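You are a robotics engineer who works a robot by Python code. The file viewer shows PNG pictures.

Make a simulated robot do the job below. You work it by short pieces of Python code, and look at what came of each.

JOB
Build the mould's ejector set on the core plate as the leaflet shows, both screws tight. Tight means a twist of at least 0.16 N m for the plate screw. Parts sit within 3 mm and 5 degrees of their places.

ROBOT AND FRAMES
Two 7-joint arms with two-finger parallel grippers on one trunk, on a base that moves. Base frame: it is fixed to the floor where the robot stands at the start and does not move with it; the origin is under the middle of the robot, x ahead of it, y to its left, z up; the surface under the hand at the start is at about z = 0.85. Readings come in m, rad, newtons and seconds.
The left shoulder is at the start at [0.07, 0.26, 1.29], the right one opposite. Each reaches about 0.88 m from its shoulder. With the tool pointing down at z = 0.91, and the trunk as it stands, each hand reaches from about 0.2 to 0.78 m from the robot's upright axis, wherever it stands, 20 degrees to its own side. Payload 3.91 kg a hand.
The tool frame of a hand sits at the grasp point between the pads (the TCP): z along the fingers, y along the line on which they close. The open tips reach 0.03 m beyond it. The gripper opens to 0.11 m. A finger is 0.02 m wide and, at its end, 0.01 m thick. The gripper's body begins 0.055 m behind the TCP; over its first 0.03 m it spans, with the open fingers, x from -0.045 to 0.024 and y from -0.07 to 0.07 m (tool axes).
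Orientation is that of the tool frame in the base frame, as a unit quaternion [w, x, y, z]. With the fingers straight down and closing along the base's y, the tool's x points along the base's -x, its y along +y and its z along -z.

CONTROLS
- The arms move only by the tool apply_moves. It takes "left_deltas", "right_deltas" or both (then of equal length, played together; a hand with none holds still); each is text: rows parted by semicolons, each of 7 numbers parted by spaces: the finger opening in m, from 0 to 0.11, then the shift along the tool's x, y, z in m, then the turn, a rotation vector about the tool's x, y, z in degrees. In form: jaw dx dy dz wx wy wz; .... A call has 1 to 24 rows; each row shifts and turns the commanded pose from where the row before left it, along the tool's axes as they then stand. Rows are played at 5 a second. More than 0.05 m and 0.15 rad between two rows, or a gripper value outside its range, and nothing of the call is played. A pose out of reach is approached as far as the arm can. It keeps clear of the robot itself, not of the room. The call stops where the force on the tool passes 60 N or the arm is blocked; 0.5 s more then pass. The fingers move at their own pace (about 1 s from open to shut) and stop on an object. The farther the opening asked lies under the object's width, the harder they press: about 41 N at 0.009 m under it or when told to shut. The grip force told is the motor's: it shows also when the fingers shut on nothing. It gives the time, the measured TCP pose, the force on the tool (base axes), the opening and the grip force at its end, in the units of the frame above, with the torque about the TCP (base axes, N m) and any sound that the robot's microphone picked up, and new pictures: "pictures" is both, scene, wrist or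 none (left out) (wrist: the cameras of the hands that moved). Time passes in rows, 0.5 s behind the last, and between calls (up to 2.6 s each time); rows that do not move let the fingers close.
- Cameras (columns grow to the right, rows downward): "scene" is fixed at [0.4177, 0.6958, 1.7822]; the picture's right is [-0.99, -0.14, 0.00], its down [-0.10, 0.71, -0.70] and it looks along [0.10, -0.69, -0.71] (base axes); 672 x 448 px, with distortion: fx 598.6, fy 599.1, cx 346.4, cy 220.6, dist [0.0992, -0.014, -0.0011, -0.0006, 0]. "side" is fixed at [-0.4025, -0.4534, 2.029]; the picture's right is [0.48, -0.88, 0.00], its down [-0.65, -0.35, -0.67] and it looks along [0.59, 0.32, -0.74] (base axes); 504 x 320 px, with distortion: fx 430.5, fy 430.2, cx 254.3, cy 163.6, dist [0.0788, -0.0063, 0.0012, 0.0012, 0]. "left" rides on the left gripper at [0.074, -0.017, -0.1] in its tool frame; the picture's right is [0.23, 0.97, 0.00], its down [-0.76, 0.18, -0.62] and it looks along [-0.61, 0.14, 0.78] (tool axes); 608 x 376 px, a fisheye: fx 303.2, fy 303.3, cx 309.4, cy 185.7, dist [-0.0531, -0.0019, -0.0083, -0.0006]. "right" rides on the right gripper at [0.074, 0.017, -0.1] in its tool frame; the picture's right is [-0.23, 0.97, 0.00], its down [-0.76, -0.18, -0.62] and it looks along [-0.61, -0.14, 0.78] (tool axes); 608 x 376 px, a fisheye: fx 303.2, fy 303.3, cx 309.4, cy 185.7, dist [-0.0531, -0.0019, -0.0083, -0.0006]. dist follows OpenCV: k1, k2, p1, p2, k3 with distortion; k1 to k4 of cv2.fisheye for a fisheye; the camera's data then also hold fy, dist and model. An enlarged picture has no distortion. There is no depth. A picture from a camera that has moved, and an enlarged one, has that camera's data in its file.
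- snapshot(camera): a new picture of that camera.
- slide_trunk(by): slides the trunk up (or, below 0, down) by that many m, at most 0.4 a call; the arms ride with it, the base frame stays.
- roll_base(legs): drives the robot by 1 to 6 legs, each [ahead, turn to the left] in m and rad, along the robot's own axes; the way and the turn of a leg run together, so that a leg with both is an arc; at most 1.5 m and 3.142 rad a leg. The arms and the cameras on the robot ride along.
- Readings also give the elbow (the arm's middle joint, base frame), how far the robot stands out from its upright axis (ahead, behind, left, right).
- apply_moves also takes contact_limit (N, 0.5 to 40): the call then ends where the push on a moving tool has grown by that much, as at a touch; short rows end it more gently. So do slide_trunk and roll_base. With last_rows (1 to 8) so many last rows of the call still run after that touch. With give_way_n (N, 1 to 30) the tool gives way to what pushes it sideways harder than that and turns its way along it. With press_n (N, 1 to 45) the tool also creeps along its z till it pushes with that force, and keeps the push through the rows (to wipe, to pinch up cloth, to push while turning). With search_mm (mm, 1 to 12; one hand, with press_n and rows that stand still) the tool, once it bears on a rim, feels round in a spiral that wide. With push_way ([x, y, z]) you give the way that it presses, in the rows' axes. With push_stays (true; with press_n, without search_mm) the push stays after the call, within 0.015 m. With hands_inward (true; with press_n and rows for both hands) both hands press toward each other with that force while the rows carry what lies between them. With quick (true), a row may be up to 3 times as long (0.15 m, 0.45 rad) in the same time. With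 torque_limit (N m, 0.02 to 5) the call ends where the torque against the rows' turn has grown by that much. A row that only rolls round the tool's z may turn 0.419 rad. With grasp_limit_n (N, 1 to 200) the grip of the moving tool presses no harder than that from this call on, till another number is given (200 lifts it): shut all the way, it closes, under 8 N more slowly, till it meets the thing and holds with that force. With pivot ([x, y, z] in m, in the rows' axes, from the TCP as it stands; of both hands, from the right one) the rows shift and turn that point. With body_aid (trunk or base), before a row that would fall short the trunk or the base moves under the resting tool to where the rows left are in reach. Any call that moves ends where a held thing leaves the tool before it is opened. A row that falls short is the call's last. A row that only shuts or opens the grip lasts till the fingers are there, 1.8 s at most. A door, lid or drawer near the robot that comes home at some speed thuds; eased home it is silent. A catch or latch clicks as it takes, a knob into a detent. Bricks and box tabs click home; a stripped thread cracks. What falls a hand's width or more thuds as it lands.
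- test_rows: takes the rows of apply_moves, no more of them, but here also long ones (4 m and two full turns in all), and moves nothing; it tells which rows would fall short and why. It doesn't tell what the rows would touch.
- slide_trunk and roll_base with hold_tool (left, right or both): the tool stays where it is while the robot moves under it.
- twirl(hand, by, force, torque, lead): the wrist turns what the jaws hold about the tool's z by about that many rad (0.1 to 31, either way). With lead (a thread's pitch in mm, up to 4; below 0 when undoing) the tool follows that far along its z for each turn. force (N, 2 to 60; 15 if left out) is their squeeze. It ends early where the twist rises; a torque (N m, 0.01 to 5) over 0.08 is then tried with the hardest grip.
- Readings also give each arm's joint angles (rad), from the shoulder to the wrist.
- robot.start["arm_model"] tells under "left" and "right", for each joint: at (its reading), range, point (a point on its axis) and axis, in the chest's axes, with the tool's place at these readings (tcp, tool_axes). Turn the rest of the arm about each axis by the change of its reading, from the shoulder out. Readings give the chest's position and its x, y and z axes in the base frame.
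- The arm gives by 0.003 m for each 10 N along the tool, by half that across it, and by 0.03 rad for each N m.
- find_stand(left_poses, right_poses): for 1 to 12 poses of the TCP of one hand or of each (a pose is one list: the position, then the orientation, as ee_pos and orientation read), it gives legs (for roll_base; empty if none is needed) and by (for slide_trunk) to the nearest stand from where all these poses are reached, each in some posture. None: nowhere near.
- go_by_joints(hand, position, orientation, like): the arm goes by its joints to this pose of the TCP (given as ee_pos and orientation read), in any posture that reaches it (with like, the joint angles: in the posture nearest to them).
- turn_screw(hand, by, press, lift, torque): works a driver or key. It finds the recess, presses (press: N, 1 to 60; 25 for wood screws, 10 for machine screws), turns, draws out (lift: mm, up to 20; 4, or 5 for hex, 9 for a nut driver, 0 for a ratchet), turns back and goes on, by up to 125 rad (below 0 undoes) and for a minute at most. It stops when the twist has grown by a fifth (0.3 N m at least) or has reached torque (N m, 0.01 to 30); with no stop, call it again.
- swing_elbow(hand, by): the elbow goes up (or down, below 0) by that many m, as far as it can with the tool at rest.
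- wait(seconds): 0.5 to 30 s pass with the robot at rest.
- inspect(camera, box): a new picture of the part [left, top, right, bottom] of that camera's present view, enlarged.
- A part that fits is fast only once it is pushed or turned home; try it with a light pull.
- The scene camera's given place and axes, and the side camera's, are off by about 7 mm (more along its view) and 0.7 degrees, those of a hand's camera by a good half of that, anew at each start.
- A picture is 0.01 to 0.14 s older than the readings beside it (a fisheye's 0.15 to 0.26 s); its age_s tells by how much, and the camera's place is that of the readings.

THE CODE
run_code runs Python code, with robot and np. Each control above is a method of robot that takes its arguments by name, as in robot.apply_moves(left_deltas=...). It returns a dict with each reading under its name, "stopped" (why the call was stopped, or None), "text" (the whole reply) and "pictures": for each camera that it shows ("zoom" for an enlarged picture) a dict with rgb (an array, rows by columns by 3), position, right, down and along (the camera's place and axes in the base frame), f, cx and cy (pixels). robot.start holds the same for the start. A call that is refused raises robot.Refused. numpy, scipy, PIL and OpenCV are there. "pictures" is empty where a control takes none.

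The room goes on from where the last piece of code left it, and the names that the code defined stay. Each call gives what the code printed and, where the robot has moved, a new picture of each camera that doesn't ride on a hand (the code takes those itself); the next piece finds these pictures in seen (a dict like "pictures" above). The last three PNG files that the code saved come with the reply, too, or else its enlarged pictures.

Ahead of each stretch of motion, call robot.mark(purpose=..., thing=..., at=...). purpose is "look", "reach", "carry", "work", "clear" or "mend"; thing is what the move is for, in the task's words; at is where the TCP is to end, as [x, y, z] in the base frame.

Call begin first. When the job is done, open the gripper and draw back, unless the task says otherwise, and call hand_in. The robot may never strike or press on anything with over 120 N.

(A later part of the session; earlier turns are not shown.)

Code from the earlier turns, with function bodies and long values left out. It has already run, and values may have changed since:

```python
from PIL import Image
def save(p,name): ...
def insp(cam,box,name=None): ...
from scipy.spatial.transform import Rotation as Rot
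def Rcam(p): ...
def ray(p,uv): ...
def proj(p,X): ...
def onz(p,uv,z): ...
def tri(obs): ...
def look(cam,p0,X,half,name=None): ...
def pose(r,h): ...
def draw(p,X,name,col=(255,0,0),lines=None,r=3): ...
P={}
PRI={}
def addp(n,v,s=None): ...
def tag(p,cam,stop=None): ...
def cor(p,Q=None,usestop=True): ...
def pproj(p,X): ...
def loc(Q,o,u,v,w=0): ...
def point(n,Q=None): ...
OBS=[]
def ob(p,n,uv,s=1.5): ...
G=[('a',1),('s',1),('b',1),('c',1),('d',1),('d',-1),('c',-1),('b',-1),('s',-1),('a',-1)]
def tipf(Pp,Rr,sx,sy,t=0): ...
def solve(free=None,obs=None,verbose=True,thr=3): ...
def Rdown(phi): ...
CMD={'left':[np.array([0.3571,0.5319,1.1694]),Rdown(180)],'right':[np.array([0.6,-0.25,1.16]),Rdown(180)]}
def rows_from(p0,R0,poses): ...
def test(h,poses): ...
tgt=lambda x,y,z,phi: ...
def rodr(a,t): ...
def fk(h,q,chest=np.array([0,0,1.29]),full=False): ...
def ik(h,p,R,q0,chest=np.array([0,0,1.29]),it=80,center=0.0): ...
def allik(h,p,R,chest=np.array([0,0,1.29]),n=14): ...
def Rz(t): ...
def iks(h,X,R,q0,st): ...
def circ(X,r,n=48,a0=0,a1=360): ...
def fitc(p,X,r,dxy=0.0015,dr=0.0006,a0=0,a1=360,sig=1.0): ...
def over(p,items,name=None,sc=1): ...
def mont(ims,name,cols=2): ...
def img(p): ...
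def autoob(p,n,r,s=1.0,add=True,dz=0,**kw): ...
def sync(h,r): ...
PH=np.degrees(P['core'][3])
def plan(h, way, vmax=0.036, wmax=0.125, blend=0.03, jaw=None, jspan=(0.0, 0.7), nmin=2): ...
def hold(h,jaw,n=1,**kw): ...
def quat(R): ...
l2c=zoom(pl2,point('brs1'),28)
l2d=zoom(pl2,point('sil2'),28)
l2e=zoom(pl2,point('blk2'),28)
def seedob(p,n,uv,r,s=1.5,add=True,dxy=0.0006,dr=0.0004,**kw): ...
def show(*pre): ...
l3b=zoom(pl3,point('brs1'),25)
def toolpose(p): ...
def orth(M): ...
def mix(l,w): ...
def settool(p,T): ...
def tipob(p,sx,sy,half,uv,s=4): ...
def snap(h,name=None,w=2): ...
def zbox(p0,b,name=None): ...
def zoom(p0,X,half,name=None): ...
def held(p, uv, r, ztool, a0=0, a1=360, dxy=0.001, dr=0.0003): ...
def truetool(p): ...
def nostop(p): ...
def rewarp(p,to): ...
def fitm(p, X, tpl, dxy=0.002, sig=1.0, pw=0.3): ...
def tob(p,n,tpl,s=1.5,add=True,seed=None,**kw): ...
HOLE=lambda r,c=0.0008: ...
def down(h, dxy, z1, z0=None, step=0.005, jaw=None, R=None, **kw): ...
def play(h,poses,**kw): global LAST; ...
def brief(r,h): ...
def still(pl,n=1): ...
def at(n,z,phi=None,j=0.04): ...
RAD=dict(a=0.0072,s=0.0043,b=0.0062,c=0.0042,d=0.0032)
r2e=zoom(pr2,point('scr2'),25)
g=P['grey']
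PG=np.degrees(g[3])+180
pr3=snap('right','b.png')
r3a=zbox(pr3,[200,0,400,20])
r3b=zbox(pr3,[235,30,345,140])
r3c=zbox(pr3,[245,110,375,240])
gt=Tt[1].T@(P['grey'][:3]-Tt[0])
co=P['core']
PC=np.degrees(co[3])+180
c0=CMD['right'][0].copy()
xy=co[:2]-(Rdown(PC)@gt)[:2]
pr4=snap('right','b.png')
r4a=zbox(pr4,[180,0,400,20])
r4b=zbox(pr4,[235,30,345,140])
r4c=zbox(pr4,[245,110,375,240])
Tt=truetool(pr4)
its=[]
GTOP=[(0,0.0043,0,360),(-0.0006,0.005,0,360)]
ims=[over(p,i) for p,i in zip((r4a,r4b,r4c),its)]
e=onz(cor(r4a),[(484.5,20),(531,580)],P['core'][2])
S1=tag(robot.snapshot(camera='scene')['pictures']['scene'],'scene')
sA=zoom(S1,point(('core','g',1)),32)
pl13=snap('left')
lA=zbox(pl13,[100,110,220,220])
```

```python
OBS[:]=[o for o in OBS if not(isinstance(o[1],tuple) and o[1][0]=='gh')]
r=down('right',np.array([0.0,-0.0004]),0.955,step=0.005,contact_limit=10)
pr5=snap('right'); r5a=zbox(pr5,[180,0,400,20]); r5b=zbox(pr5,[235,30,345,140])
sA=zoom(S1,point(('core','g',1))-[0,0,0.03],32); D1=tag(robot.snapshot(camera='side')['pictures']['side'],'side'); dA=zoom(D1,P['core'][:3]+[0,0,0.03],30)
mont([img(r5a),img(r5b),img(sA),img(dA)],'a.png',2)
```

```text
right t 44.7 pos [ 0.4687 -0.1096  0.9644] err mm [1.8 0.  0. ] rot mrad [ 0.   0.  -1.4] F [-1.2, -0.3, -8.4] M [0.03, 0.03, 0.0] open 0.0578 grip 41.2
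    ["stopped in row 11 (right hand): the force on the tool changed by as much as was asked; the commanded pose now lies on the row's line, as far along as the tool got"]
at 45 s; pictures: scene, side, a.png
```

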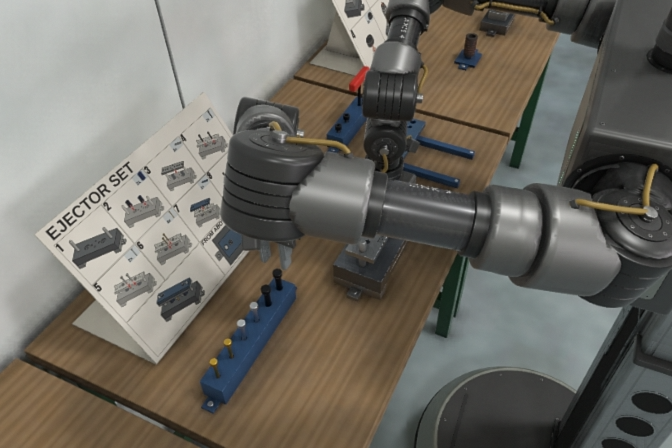

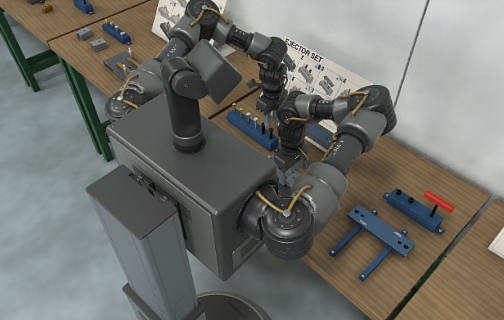

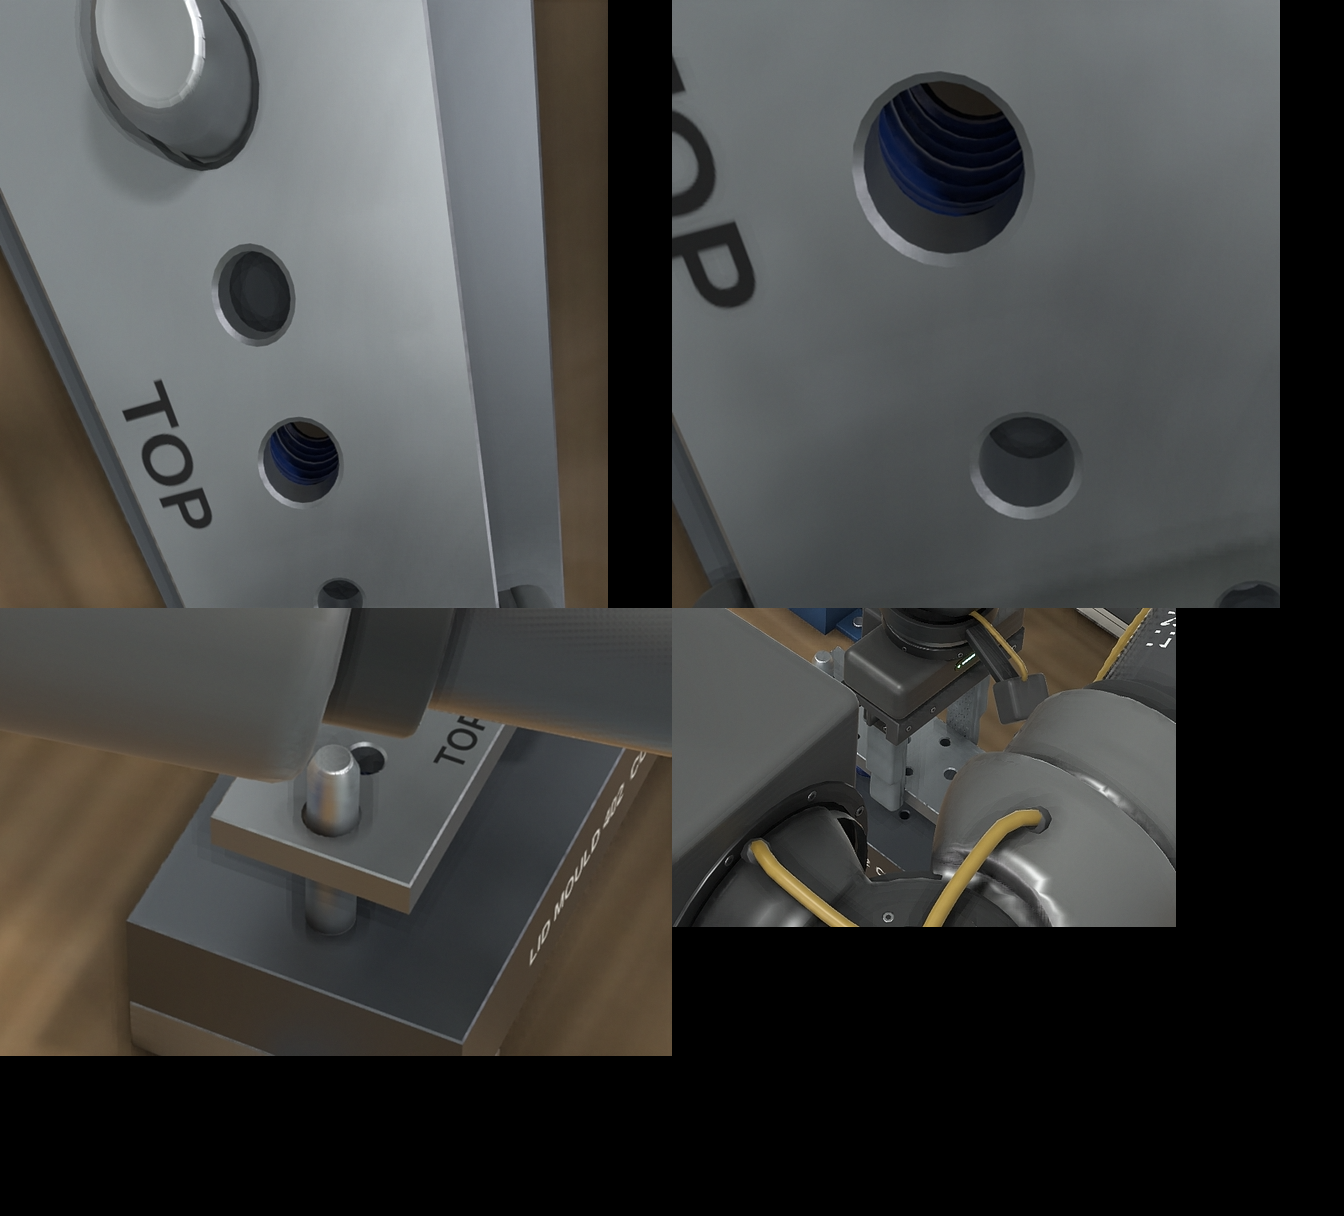

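```python
c0=CMD['right'][0].copy(); b=P['blue']; PB=np.degrees(b[3])+180
robot.mark(purpose='clear',thing='grey plate',at=[float(b[0]),float(b[1]),0.96])
r=hold('right',0.076,1)
r=play('right',still(plan('right',[(np.r_[c0[:2],1.03],None,0.035),(np.r_[b[:2],1.03],None,0.06),(np.r_[b[:2],0.96],Rdown(PB))]),1))
pl13=snap('left'); la=zoom(pl13,point('blk1'),35); lb=zoom(pl13,point('blk2'),35)
PINH=lambda r:[(0,r-0.0005,0,360),(-0.0005,r,0,360)]
ia=tob(la,'blk1',PINH(0.009),s=2,dxy=0.003); ib=tob(lb,'blk2',PINH(0.009),s=2,dxy=0.003)
sA=zoom(S1,point(('core','g',1))-[0,0,0.03],32)
mont([over(la,ia),over(lb,ib),img(sA)],'a.png',3)
SD=solve(); show('cam_l','core','pt_b','pt_si','st_'+pl13['stop']); print(truetool(pl13)[0]-CMD['left'][0])
```

```text
right t 45.2 pos [ 0.4673 -0.109   0.963 ] err mm [ 0.4  0.6 -1.4] rot mrad [ 0.   0.  -1.4] F [0.5, 0.9, -0.1] M [0.0, -0.04, -0.01] open 0.0759 grip 0.2
right t 49.1 pos [ 0.4564 -0.4335  0.9595] err mm [ 1.8 -2.5 -0.5] rot mrad [ 0.   0.  -2.1] F [-0.3, -0.1, 0.6] M [-0.01, 0.01, 0.0] open 0.0759 grip 0.1
blk1 d(mm) [ 0.66 -0.48] sc 0.8
blk2 d(mm) [ 0.84 -0.34] sc 0.76
cost 59.66381822425295 n 214
cam_left [-0.0005  0.0046 -0.0037 -0.0062 -0.0007 -0.0026] [0.0002 0.0007 0.0009 0.0015 0.0011 0.001 ]
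core [ 0.4667 -0.1105  0.9049  1.2657] [0.0002 0.0003 0.0011 0.0015]
pt_blk1 [0.6416 0.0434 0.9396] [0.0003 0.0005 0.0012]
pt_blk2 [0.6536 0.0819 0.9397] [0.0003 0.0004 0.0012]
pt_sil1 [0.6659 0.1202 0.9396] [0.0005 0.0006 0.0012]
pt_sil2 [0.6779 0.158  0.9394] [0.0005 0.0005 0.0012]
pt_brs1 [0.6902 0.1961 0.9392] [0.0005 0.0005 0.0012]
pt_brs2 [0.7025 0.2344 0.9389] [0.0005 0.0004 0.0012]
st_l20 [-0.0004 -0.0002  0.      0.0002 -0.0003 -0.0002] [0.0003 0.0004 0.0005 0.0011 0.0012 0.0012]
[-0.0011  0.0004 -0.0002]
at 49 s; pictures: scene, side
```

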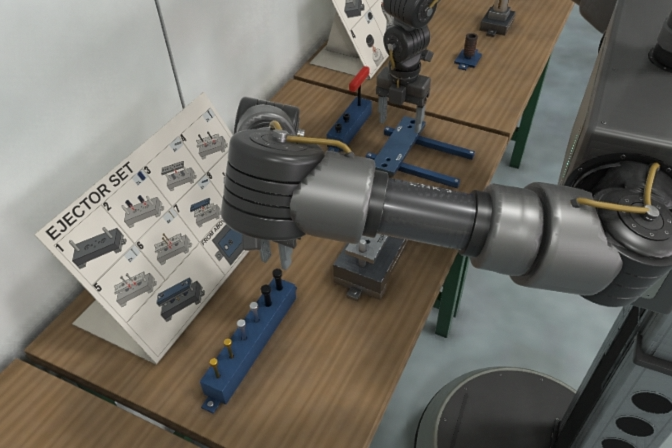

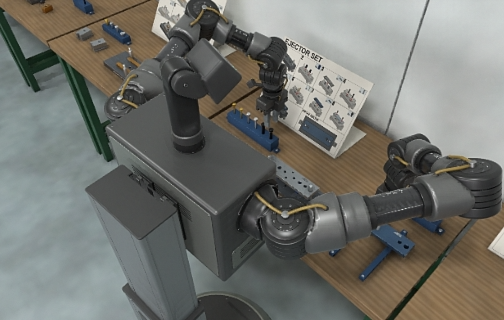

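```python
for p,n,r_ in ((l3b,'brs1',0.006),(l2c,'brs1',0.006),(l2d,'sil2',0.007),(l2e,'blk2',0.009)):
    c=cor(p)['position']-point(n); az=np.degrees(np.arctan2(c[1],c[0]))
    top,_=fitm(p,point(n),PINH(r_),dxy=0.001)
    sc=[(fitm(p,top,[(-h,r_,az-70,az+70)],dxy=0.00002)[1],h) for h in np.arange(0.003,0.009,0.0002)]
    print(n,'head side ends at',max(sc))
b1=point('blk1')
robot.mark(purpose='reach',thing='black return pin',at=[float(b1[0]),float(b1[1]),0.9635])
r=play('left',still(plan('left',[(np.r_[b1[:2]+[0.0004,0],0.9635],Rdown(PH))],vmax=0.02),1))
pl14=snap('left'); la=zbox(pl14,[270,85,360,175])
over(la,[(point('blk1'),0.0085)],'a.png')
tob(la,'blk1',PINH(0.009),s=2.5,dxy=0.003)
```

```text
brs1 head side ends at (np.float64(1.289030212847281), np.float64(0.008200000000000002))
brs1 head side ends at (np.float64(0.9728675983207118), np.float64(0.008000000000000004))
sil2 head side ends at (np.float64(0.8699020229869253), np.float64(0.008000000000000004))
blk2 head side ends at (np.float64(1.4072261993092057), np.float64(0.007400000000000002))
left t 50.4 pos [0.6408 0.0452 0.9644] err mm [-1.2  1.8  0.9] rot mrad [0.9 5.6 5.7] F [-0.5, -0.2, 0.4] M [0.01, -0.02, 0.01] open 0.0303 grip 0.1
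blk1 d(mm) [ 0.31 -0.55] sc 1.06
at 50 s; pictures: scene, side, a.png
```

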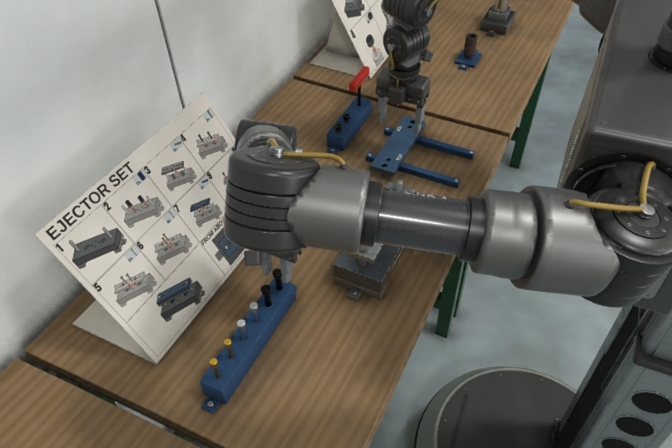

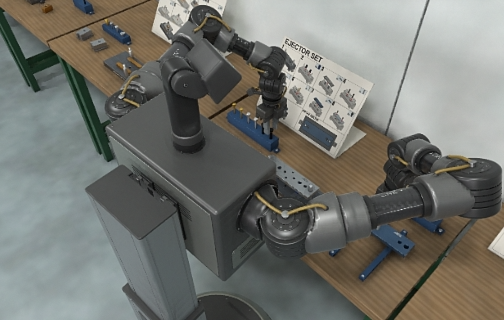

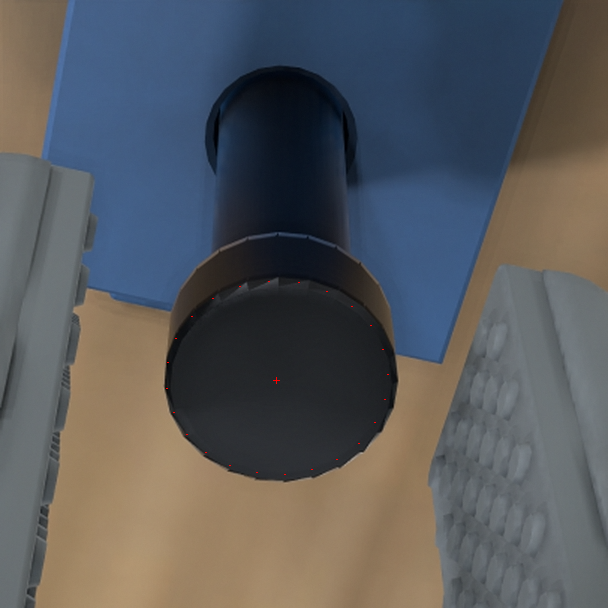

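```python
addp('top',[P['core'][0],P['core'][1],0.947,P['core'][3]],[.002,.002,.003,.01])
r=hold('left',0.0,1,grasp_limit_n=20)
pl15=snap('left'); l15=zbox(pl15,[270,85,360,175])
c0=CMD['left'][0].copy(); hb=point(('core','b',-1))
robot.mark(purpose='carry',thing='black return pin',at=[float(hb[0]),float(hb[1]),0.979])
if 0.014<r['left_opening']<0.02:
    r=play('left',still(plan('left',[(np.r_[c0[:2],1.085],None,0.05),(np.r_[hb[:2],1.09],None,0.02),(np.r_[hb[:2],1.069],Rdown(PH))],vmax=0.032),2))
    pl16=snap('left','b.png'); la=zbox(pl16,[270,85,360,175]); lb=zbox(pl16,[275,40,345,110]); lc=zbox(pl16,[260,0,380,60])
    TP=[(point(('top',)+x),RAD[x[0]]+0.0008) for x in G]
    mont([img(l15),img(la),over(lb,TP),over(lc,TP)],'a.png',2)
```

```text
left t 51.6 pos [0.6413 0.0447 0.964 ] err mm [-0.7  1.3  0.5] rot mrad [3.7 5.2 5.7] F [-0.1, 0.0, 0.0] M [0.02, 0.02, 0.0] open 0.0169 grip 18.4
left t 55.3 pos [ 0.4534 -0.1536  1.0679] err mm [ 0.2 -0.2 -1.1] rot mrad [0.9 5.6 5.7] F [0.3, 0.7, -0.8] M [0.0, 0.04, 0.02] open 0.0169 grip 18.3
at 55 s; pictures: scene, side, b.png, a.png
```

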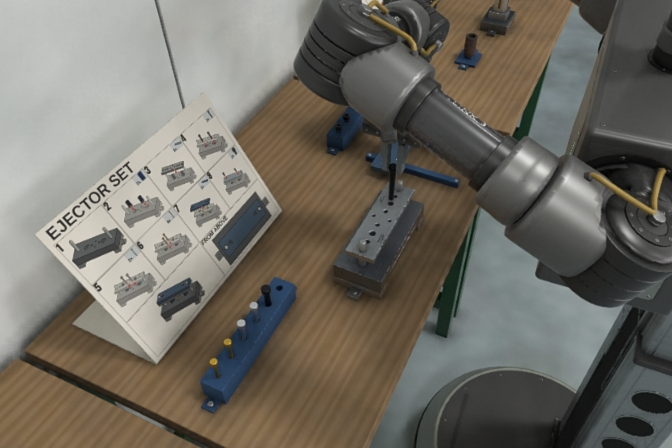

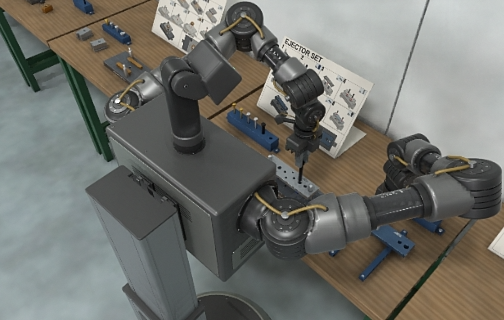

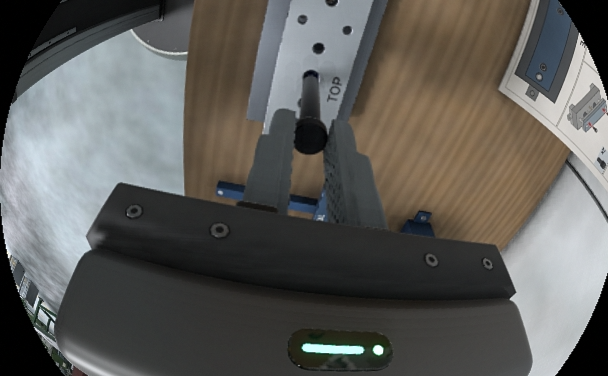

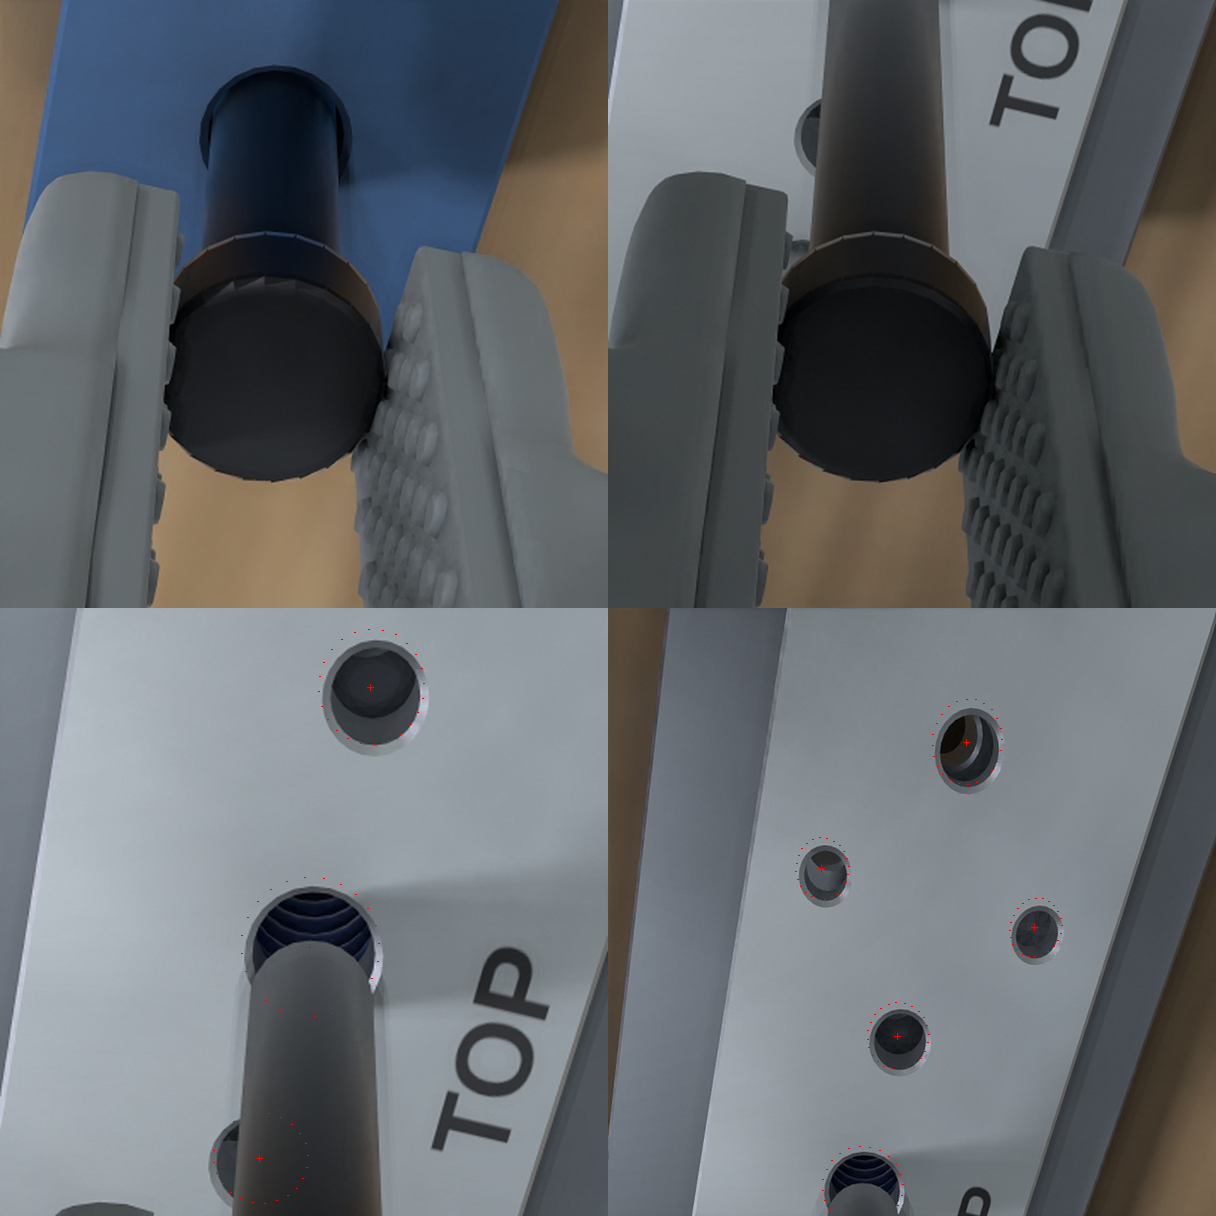

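```python
it=[sum([tob(lc,('top',)+x,HOLE(RAD[x[0]]),s=1,dxy=0.002) for x in (('c',1),('d',1),('d',-1),('c',-1))],[]),tob(lb,('top','c',-1),HOLE(0.0042),s=1.5,dxy=0.002)]
S1=tag(robot.snapshot(camera='scene')['pictures']['scene'],'scene'); D1=tag(robot.snapshot(camera='side')['pictures']['side'],'side')
sA=zoom(S1,point(('top','b',-1))+[0,0,0.03],38); dA=zoom(D1,point(('top','b',-1))+[0,0,0.03],28); sB=zoom(S1,point(('top','b',1)),37)
it.append(sum([tob(sB,('top',)+x,HOLE(RAD[x[0]]),s=0.7,dxy=0.003) for x in (('c',1),('d',1),('d',-1),('c',-1),('b',1))],[]))
it.append(sum([tob(dA,('top',)+x,HOLE(RAD[x[0]]),s=0.7,dxy=0.003) for x in (('c',1),('d',1),('d',-1),('c',-1),('b',1))],[]))
ims=[over(sB,it[2]),over(dA,it[3])]
SD=solve(); show('cam_','core','top','st_'+pl16['stop'])
Tt=truetool(pl16); print(Tt[0]-CMD['left'][0],Rot.from_matrix(Tt[1]@CMD['left'][1].T).as_rotvec())
zh=truetool(pl15)[0][2]-point('blk1')[2]; print('head top in tool z',zh)
hd,_=fitm(la,Tt[0]+Tt[1]@[0,0,zh],PINH(0.009),dxy=0.002); print('head',hd,Tt[1].T@(hd-Tt[0]))
for L in (0.08,0.084,0.086,0.088,0.09):
    tp,sc=fitm(lb,hd-[0,0,L-0.0005],[(0,0.006,PH-80,PH+80)],dxy=0.003); print(L,'tip',tp,sc,(tp-hd)[:2]*1000)
print(point(('top','b',-1)))
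mont(ims+[over(sA,[(hd-[0,0,L],0.006) for L in (0.008,0.085)],sc=1),over(dA,[(hd-[0,0,L],0.006) for L in (0.008,0.085)])],'a.png')
```

```text
('top', 'c', 1) d(mm) [ 0.42 -1.1 ] sc 1.23
('top', 'd', 1) d(mm) [ 0.43 -1.03] sc 1.15
('top', 'd', -1) d(mm) [ 0.35 -1.1 ] sc 1.17
('top', 'c', -1) d(mm) [ 0.37 -1.01] sc 1.26
('top', 'c', -1) d(mm) [ 0.37 -1.03] sc 1.17
('top', 'c', 1) d(mm) [ 0.63 -0.05] sc 1.43
('top', 'd', 1) d(mm) [0.63 0.  ] sc 1.48
('top', 'd', -1) d(mm) [ 0.61 -0.08] sc 1.55
('top', 'c', -1) d(mm) [ 0.56 -0.13] sc 1.47
('top', 'b', 1) d(mm) [ 0.65 -0.05] sc 1.46
('top', 'c', 1) d(mm) [0.91 0.48] sc 1.92
('top', 'd', 1) d(mm) [0.93 0.56] sc 1.9
('top', 'd', -1) d(mm) [0.99 0.51] sc 1.93
('top', 'c', -1) d(mm) [1.04 0.69] sc 1.83
('top', 'b', 1) d(mm) [1.04 0.51] sc 1.83
cost 62.35666055357217 n 230
cam_scene [ 0.     -0.0007 -0.0123 -0.0134 -0.0005  0.0072] [0.0019 0.0022 0.0017 0.0017 0.0016 0.0013]
cam_side [-0.0004  0.0015  0.0117 -0.0011 -0.0001  0.0082] [0.0033 0.0038 0.0017 0.0026 0.0022 0.0012]
cam_left [-0.0005  0.0047 -0.0039 -0.0058 -0.0006 -0.0027] [0.0002 0.0006 0.0008 0.0014 0.0011 0.001 ]
cam_right [-0.0003  0.0013  0.0019 -0.0075  0.0011  0.0092] [0.0003 0.0006 0.0008 0.0017 0.0014 0.0011]
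core [ 0.4667 -0.1106  0.905   1.2658] [0.0002 0.0003 0.001  0.0015]
top [ 0.4673 -0.1105  0.9473  1.2641] [0.0003 0.0004 0.001  0.0027]
st_l23 [ 0.0001 -0.0005 -0.0005  0.0008  0.0001 -0.    ] [0.0003 0.0004 0.0005 0.0012 0.0011 0.0011]
[ 0.0001  0.0008 -0.0004] [0.0018 0.0023 0.003 ]
head top in tool z 0.024117340057771774
head [ 0.453  -0.1538  1.0445] [-0.0013  0.0002  0.0241]
0.08 tip [ 0.4536 -0.1519  0.965 ] 1.4129562350349207 [0.555 1.968]
0.084 tip [ 0.4534 -0.1531  0.961 ] 1.4746265845476358 [0.423 0.687]
0.086 tip [ 0.4534 -0.1538  0.959 ] 1.499199990571411 [0.3846 0.0585]
0.088 tip [ 0.4533 -0.1544  0.957 ] 1.4999217826110118 [ 0.3385 -0.5846]
0.09 tip [ 0.4533 -0.1551  0.955 ] 1.4954489316238322 [ 0.2954 -1.2185]
[ 0.4537 -0.1534  0.9473]
at 55 s; pictures: a.png
```

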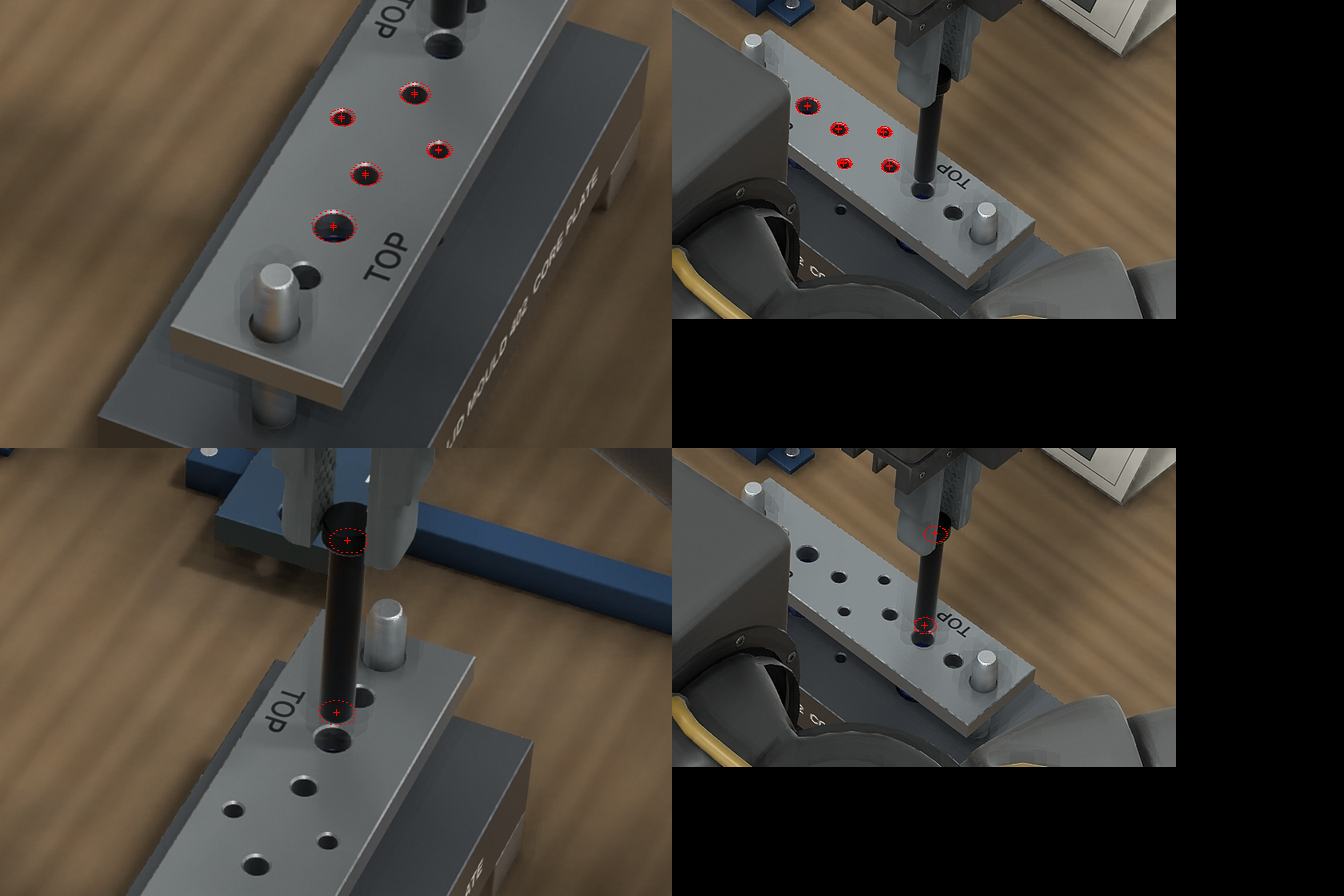

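```python
def azim(p,X): c=cor(p)['position']-X; return np.degrees(np.arctan2(c[1],c[0]))
sC=zoom(S1,hd-[0,0,0.085],25); dC=zoom(D1,hd-[0,0,0.085],18)
for L in (0.083,0.085,0.087,0.089):
    o=[]
    for p in (lb,sC,dC):
        az=azim(p,hd); tp,sc=fitm(p,hd-[0,0,L-0.0005],[(0,0.006,az-88,az+88),(0.004,0.006,az+80,az+100),(0.004,0.006,az-100,az-80)],dxy=0.003); o.append(((tp-hd)[:2]*1000).round(2))
    print(L,o)
mont([over(sC,[(hd-[0,0,0.0855],0.006)]),over(dC,[(hd-[0,0,0.0855],0.006)])],'a.png')
```

```text
0.083 [array([0.47, 1.01]), array([-0.26,  1.74]), array([-0.22,  0.21])]
0.085 [array([0.4 , 0.37]), array([-0.18, -0.28]), array([1.36, 0.78])]
0.087 [array([ 0.38, -0.26]), array([-0.07, -2.36]), array([2.95, 1.34])]
0.089 [array([ 0.31, -0.89]), array([-0.28, -1.88]), array([3.67, 1.77])]
at 55 s; pictures: a.png
```

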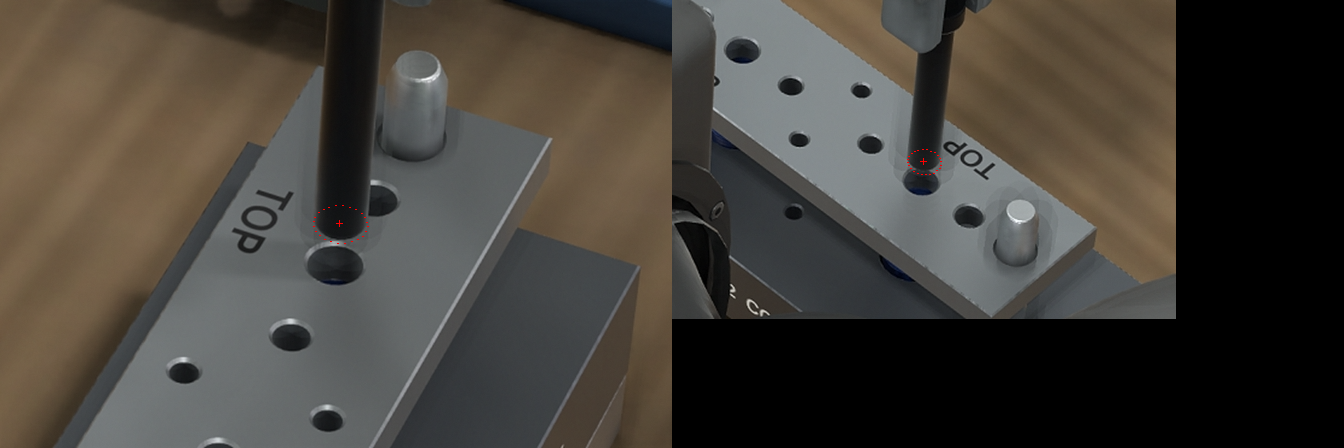

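```python
r=down('left',np.array([0.0002,0.0002]),0.9765,step=0.005,contact_limit=7)
pl17=snap('left'); la=zbox(pl17,[250,60,380,190])
sA=zoom(S1,point(('top','b',-1))+[0,0,0.0],32)
mont([img(la),img(sA)],'a.png')
```

```text
left t 60.0 pos [ 0.4551 -0.1527  0.9781] err mm [1.7 0.5 0. ] rot mrad [2.  4.  2.9] F [0.3, 0.5, 1.3] M [0.06, 0.01, 0.03] open 0.0169 grip 18.3
    ["stopped in row 19 (left hand): the force on the tool changed by as much as was asked; the commanded pose now lies on the row's line, as far along as the tool got"]
at 60 s; pictures: scene, side, a.png
```

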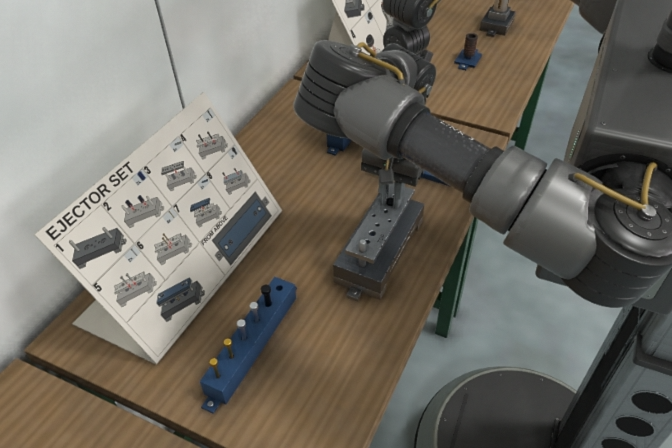

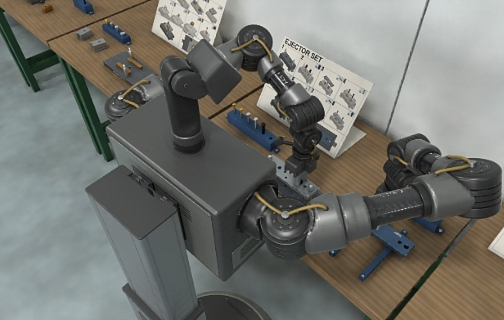

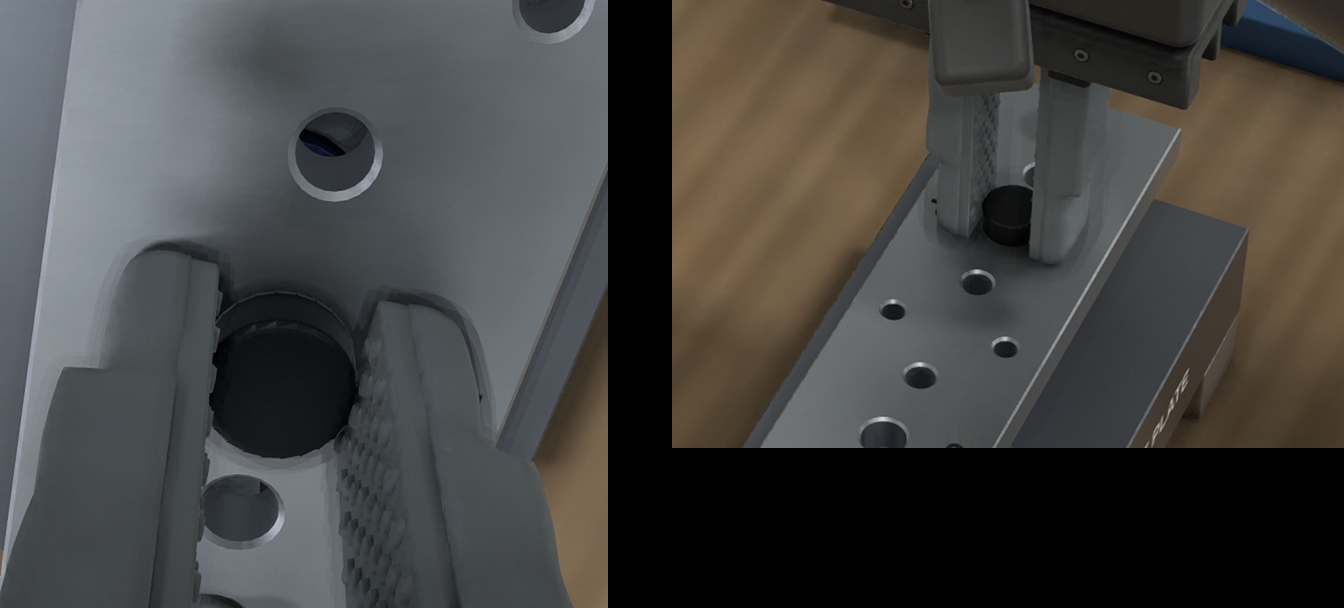

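```python
def fetch(n,rh,hole,thing,prev,jopen,zhover=1.066,jrel=None):
    global plA,plB
    c0=CMD['left'][0].copy(); X=point(n)
    robot.mark(purpose='clear',thing=prev,at=[float(c0[0]),float(c0[1]),1.015])
    hold('left',jrel or jopen,1)
    robot.mark(purpose='reach',thing=thing,at=[float(X[0]),float(X[1]),0.9635])
    r=play('left',still(plan('left',[(np.r_[c0[:2],1.025],None,0.03),(np.r_[X[:2],1.025],None,0.035),(np.r_[X[:2],0.9635],Rdown(PH))],jaw=jopen,jspan=(0.3,0.7)),1))
    if r['stopped']: return False
    p=snap('left'); la=zbox(p,[270,85,360,175]); it=tob(la,n,PINH(rh),s=2.5,dxy=0.003,add=False)
    Tt=truetool(p); off=Tt[1].T@(it[0][0]-Tt[0]); print('head in tool before grip',off*1000)
    over(la,it,'g.png')
    if np.abs(off[:2]).max()>0.0025: return False
    return grip_carry(n,rh,hole,thing,zhover)
def grip_carry(n,rh,hole,thing,zhover):
    global plA,plB
    r=hold('left',0.0,1,grasp_limit_n=20)
    if abs(r['left_opening']-(2*rh-0.001))>0.0015: return False
    plA=snap('left'); c0=CMD['left'][0].copy(); hb=point(('core',)+hole)
    robot.mark(purpose='carry',thing=thing,at=[float(hb[0]),float(hb[1]),0.979])
    r=play('left',still(plan('left',[(np.r_[c0[:2],1.095],None,0.045),(np.r_[hb[:2],1.1],None,0.025),(np.r_[hb[:2]+[0.0003,0.0003],zhover],Rdown(PH))],vmax=0.034),2))
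    plB=snap('left'); return not r['stopped']
def measure_pin(n,rh,rs,hole,refs,L=0.084):
    global la,lb,lc,hd,tp,sC,dC
    la=zbox(plB,[270,85,360,175]); lb=zbox(plB,[275,40,345,110]); ims=[]; k=len(OBS); it=[]
    for x in refs:
        z=zoom(plB,point(('top',)+x),22); i=tob(z,('top',)+x,HOLE(RAD[x[0]]),s=2,dxy=0.002); ims.append(over(z,i).resize((304,304)))
    solve(['st_'+plB['stop']],OBS[k:])
    Tt=truetool(plB); print('true-cmd',(Tt[0]-CMD['left'][0])*1000,Rot.from_matrix(Tt[1]@CMD['left'][1].T).as_rotvec()*1000)
    zh=truetool(plA)[0][2]-point(n)[2]
    hd,_=fitm(la,Tt[0]+Tt[1]@[0,0,zh],PINH(rh),dxy=0.002); print('head',hd,'in tool',Tt[1].T@(hd-Tt[0])*1000)
    S=tag(robot.snapshot(camera='scene')['pictures']['scene'],'scene'); D=tag(robot.snapshot(camera='side')['pictures']['side'],'side')
    sC=zoom(S,hd-[0,0,L],25); dC=zoom(D,hd-[0,0,L],18); res={}
    for LL in (L-0.002,L,L+0.002):
        o=[]
        for p in (lb,sC,dC):
            az=azim(p,hd); t_,sc=fitm(p,hd-[0,0,LL-0.0005],[(0,rs,az-88,az+88),(0.004,rs,az+80,az+100),(0.004,rs,az-100,az-80)],dxy=0.003); o.append(t_)
        res[LL]=o; print(round(LL,4),'tip-head',[((t_-hd)[:2]*1000).round(2) for t_ in o])
    tp=res[L][0]; H=(point(('top',)+hole)+point(('core',)+hole))/2
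    print('hole-tip',(H-tp)[:2]*1000,'hole-head',(H-hd)[:2]*1000)
    M=Image.new('RGB',(608,608)); [M.paste(i,((j%2)*304,(j//2)*304)) for j,i in enumerate(ims[:4])]
    mont([over(la,[(hd,rh)]),over(lb,[(tp,rs),(point(('top',)+hole),rs+0.001,(0,255,0))]),M,over(sC,[(tp,rs)]).crop((32,0,640,448)),over(dC,[(tp,rs)])],'a.png',3)
    return (H-tp)[:2],(H-hd)[:2]
if fetch('blk2',0.009,('b',1),'black return pin','black return pin',0.028):
    e=measure_pin('blk2',0.009,0.006,('b',1),[('s',1),('d',1),('d',-1)][:1]+[('d',-1)])
```

```text
left t 60.5 pos [ 0.4552 -0.153   0.9781] err mm [1.8 0.2 0. ] rot mrad [2.  4.  2.9] F [-0.1, -0.3, 0.9] M [0.02, -0.02, 0.05] open 0.0281 grip 0.1
left t 63.5 pos [0.6541 0.0832 0.9622] err mm [ 0.5  1.4 -1.3] rot mrad [3.7 5.2 4.5] F [0.7, -0.6, -0.4] M [0.0, 0.04, 0.04] open 0.0281 grip 0.0
blk2 d(mm) [-0.65 -1.18] sc 0.94
head in tool before grip [-2.3659  0.3019 23.1471]
left t 65.0 pos [0.6537 0.0831 0.9619] err mm [ 0.1  1.3 -1.6] rot mrad [5.3 6.3 5.7] F [-1.2, -0.1, 0.0] M [0.05, 0.03, 0.01] open 0.0169 grip 20.1
left t 68.2 pos [ 0.4811 -0.0693  1.0669] err mm [ 0.6 -2.   0.9] rot mrad [5.3 6.3 5.7] F [0.7, -0.3, -1.0] M [0.01, -0.01, -0.02] open 0.0169 grip 20.0
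('top', 's', 1) d(mm) [-0.47 -0.03] sc 0.81
('top', 'd', -1) d(mm) [1.42 2.27] sc 0.4
  resid left l27 ('top', 's', 1) [292.0427 317.0115] [ 5.0684 -3.5807]
  resid left l27 ('top', 'd', -1) [310.8147 286.5448] [-11.2171  15.3106]
cost 24.814218780944405 n 2
true-cmd [-0.2004 -1.0169  0.9523] [1.4472 3.0467 1.9272]
head [ 0.4804 -0.0705  1.044 ] in tool [-2.03    0.8418 22.9438]
0.082 tip-head [array([-0.34,  1.56]), array([-0.64,  3.06]), array([-1.79, -0.13])]
0.084 tip-head [array([-0.38,  0.9 ]), array([-0.47,  1.28]), array([-0.18,  0.56])]
0.086 tip-head [array([-0.41,  0.28]), array([-0.28, -0.57]), array([1.47, 1.29])]
hole-tip [0.4831 1.9946] hole-head [0.1051 2.8946]
at 68 s; pictures: scene, side, g.png, a.png
```

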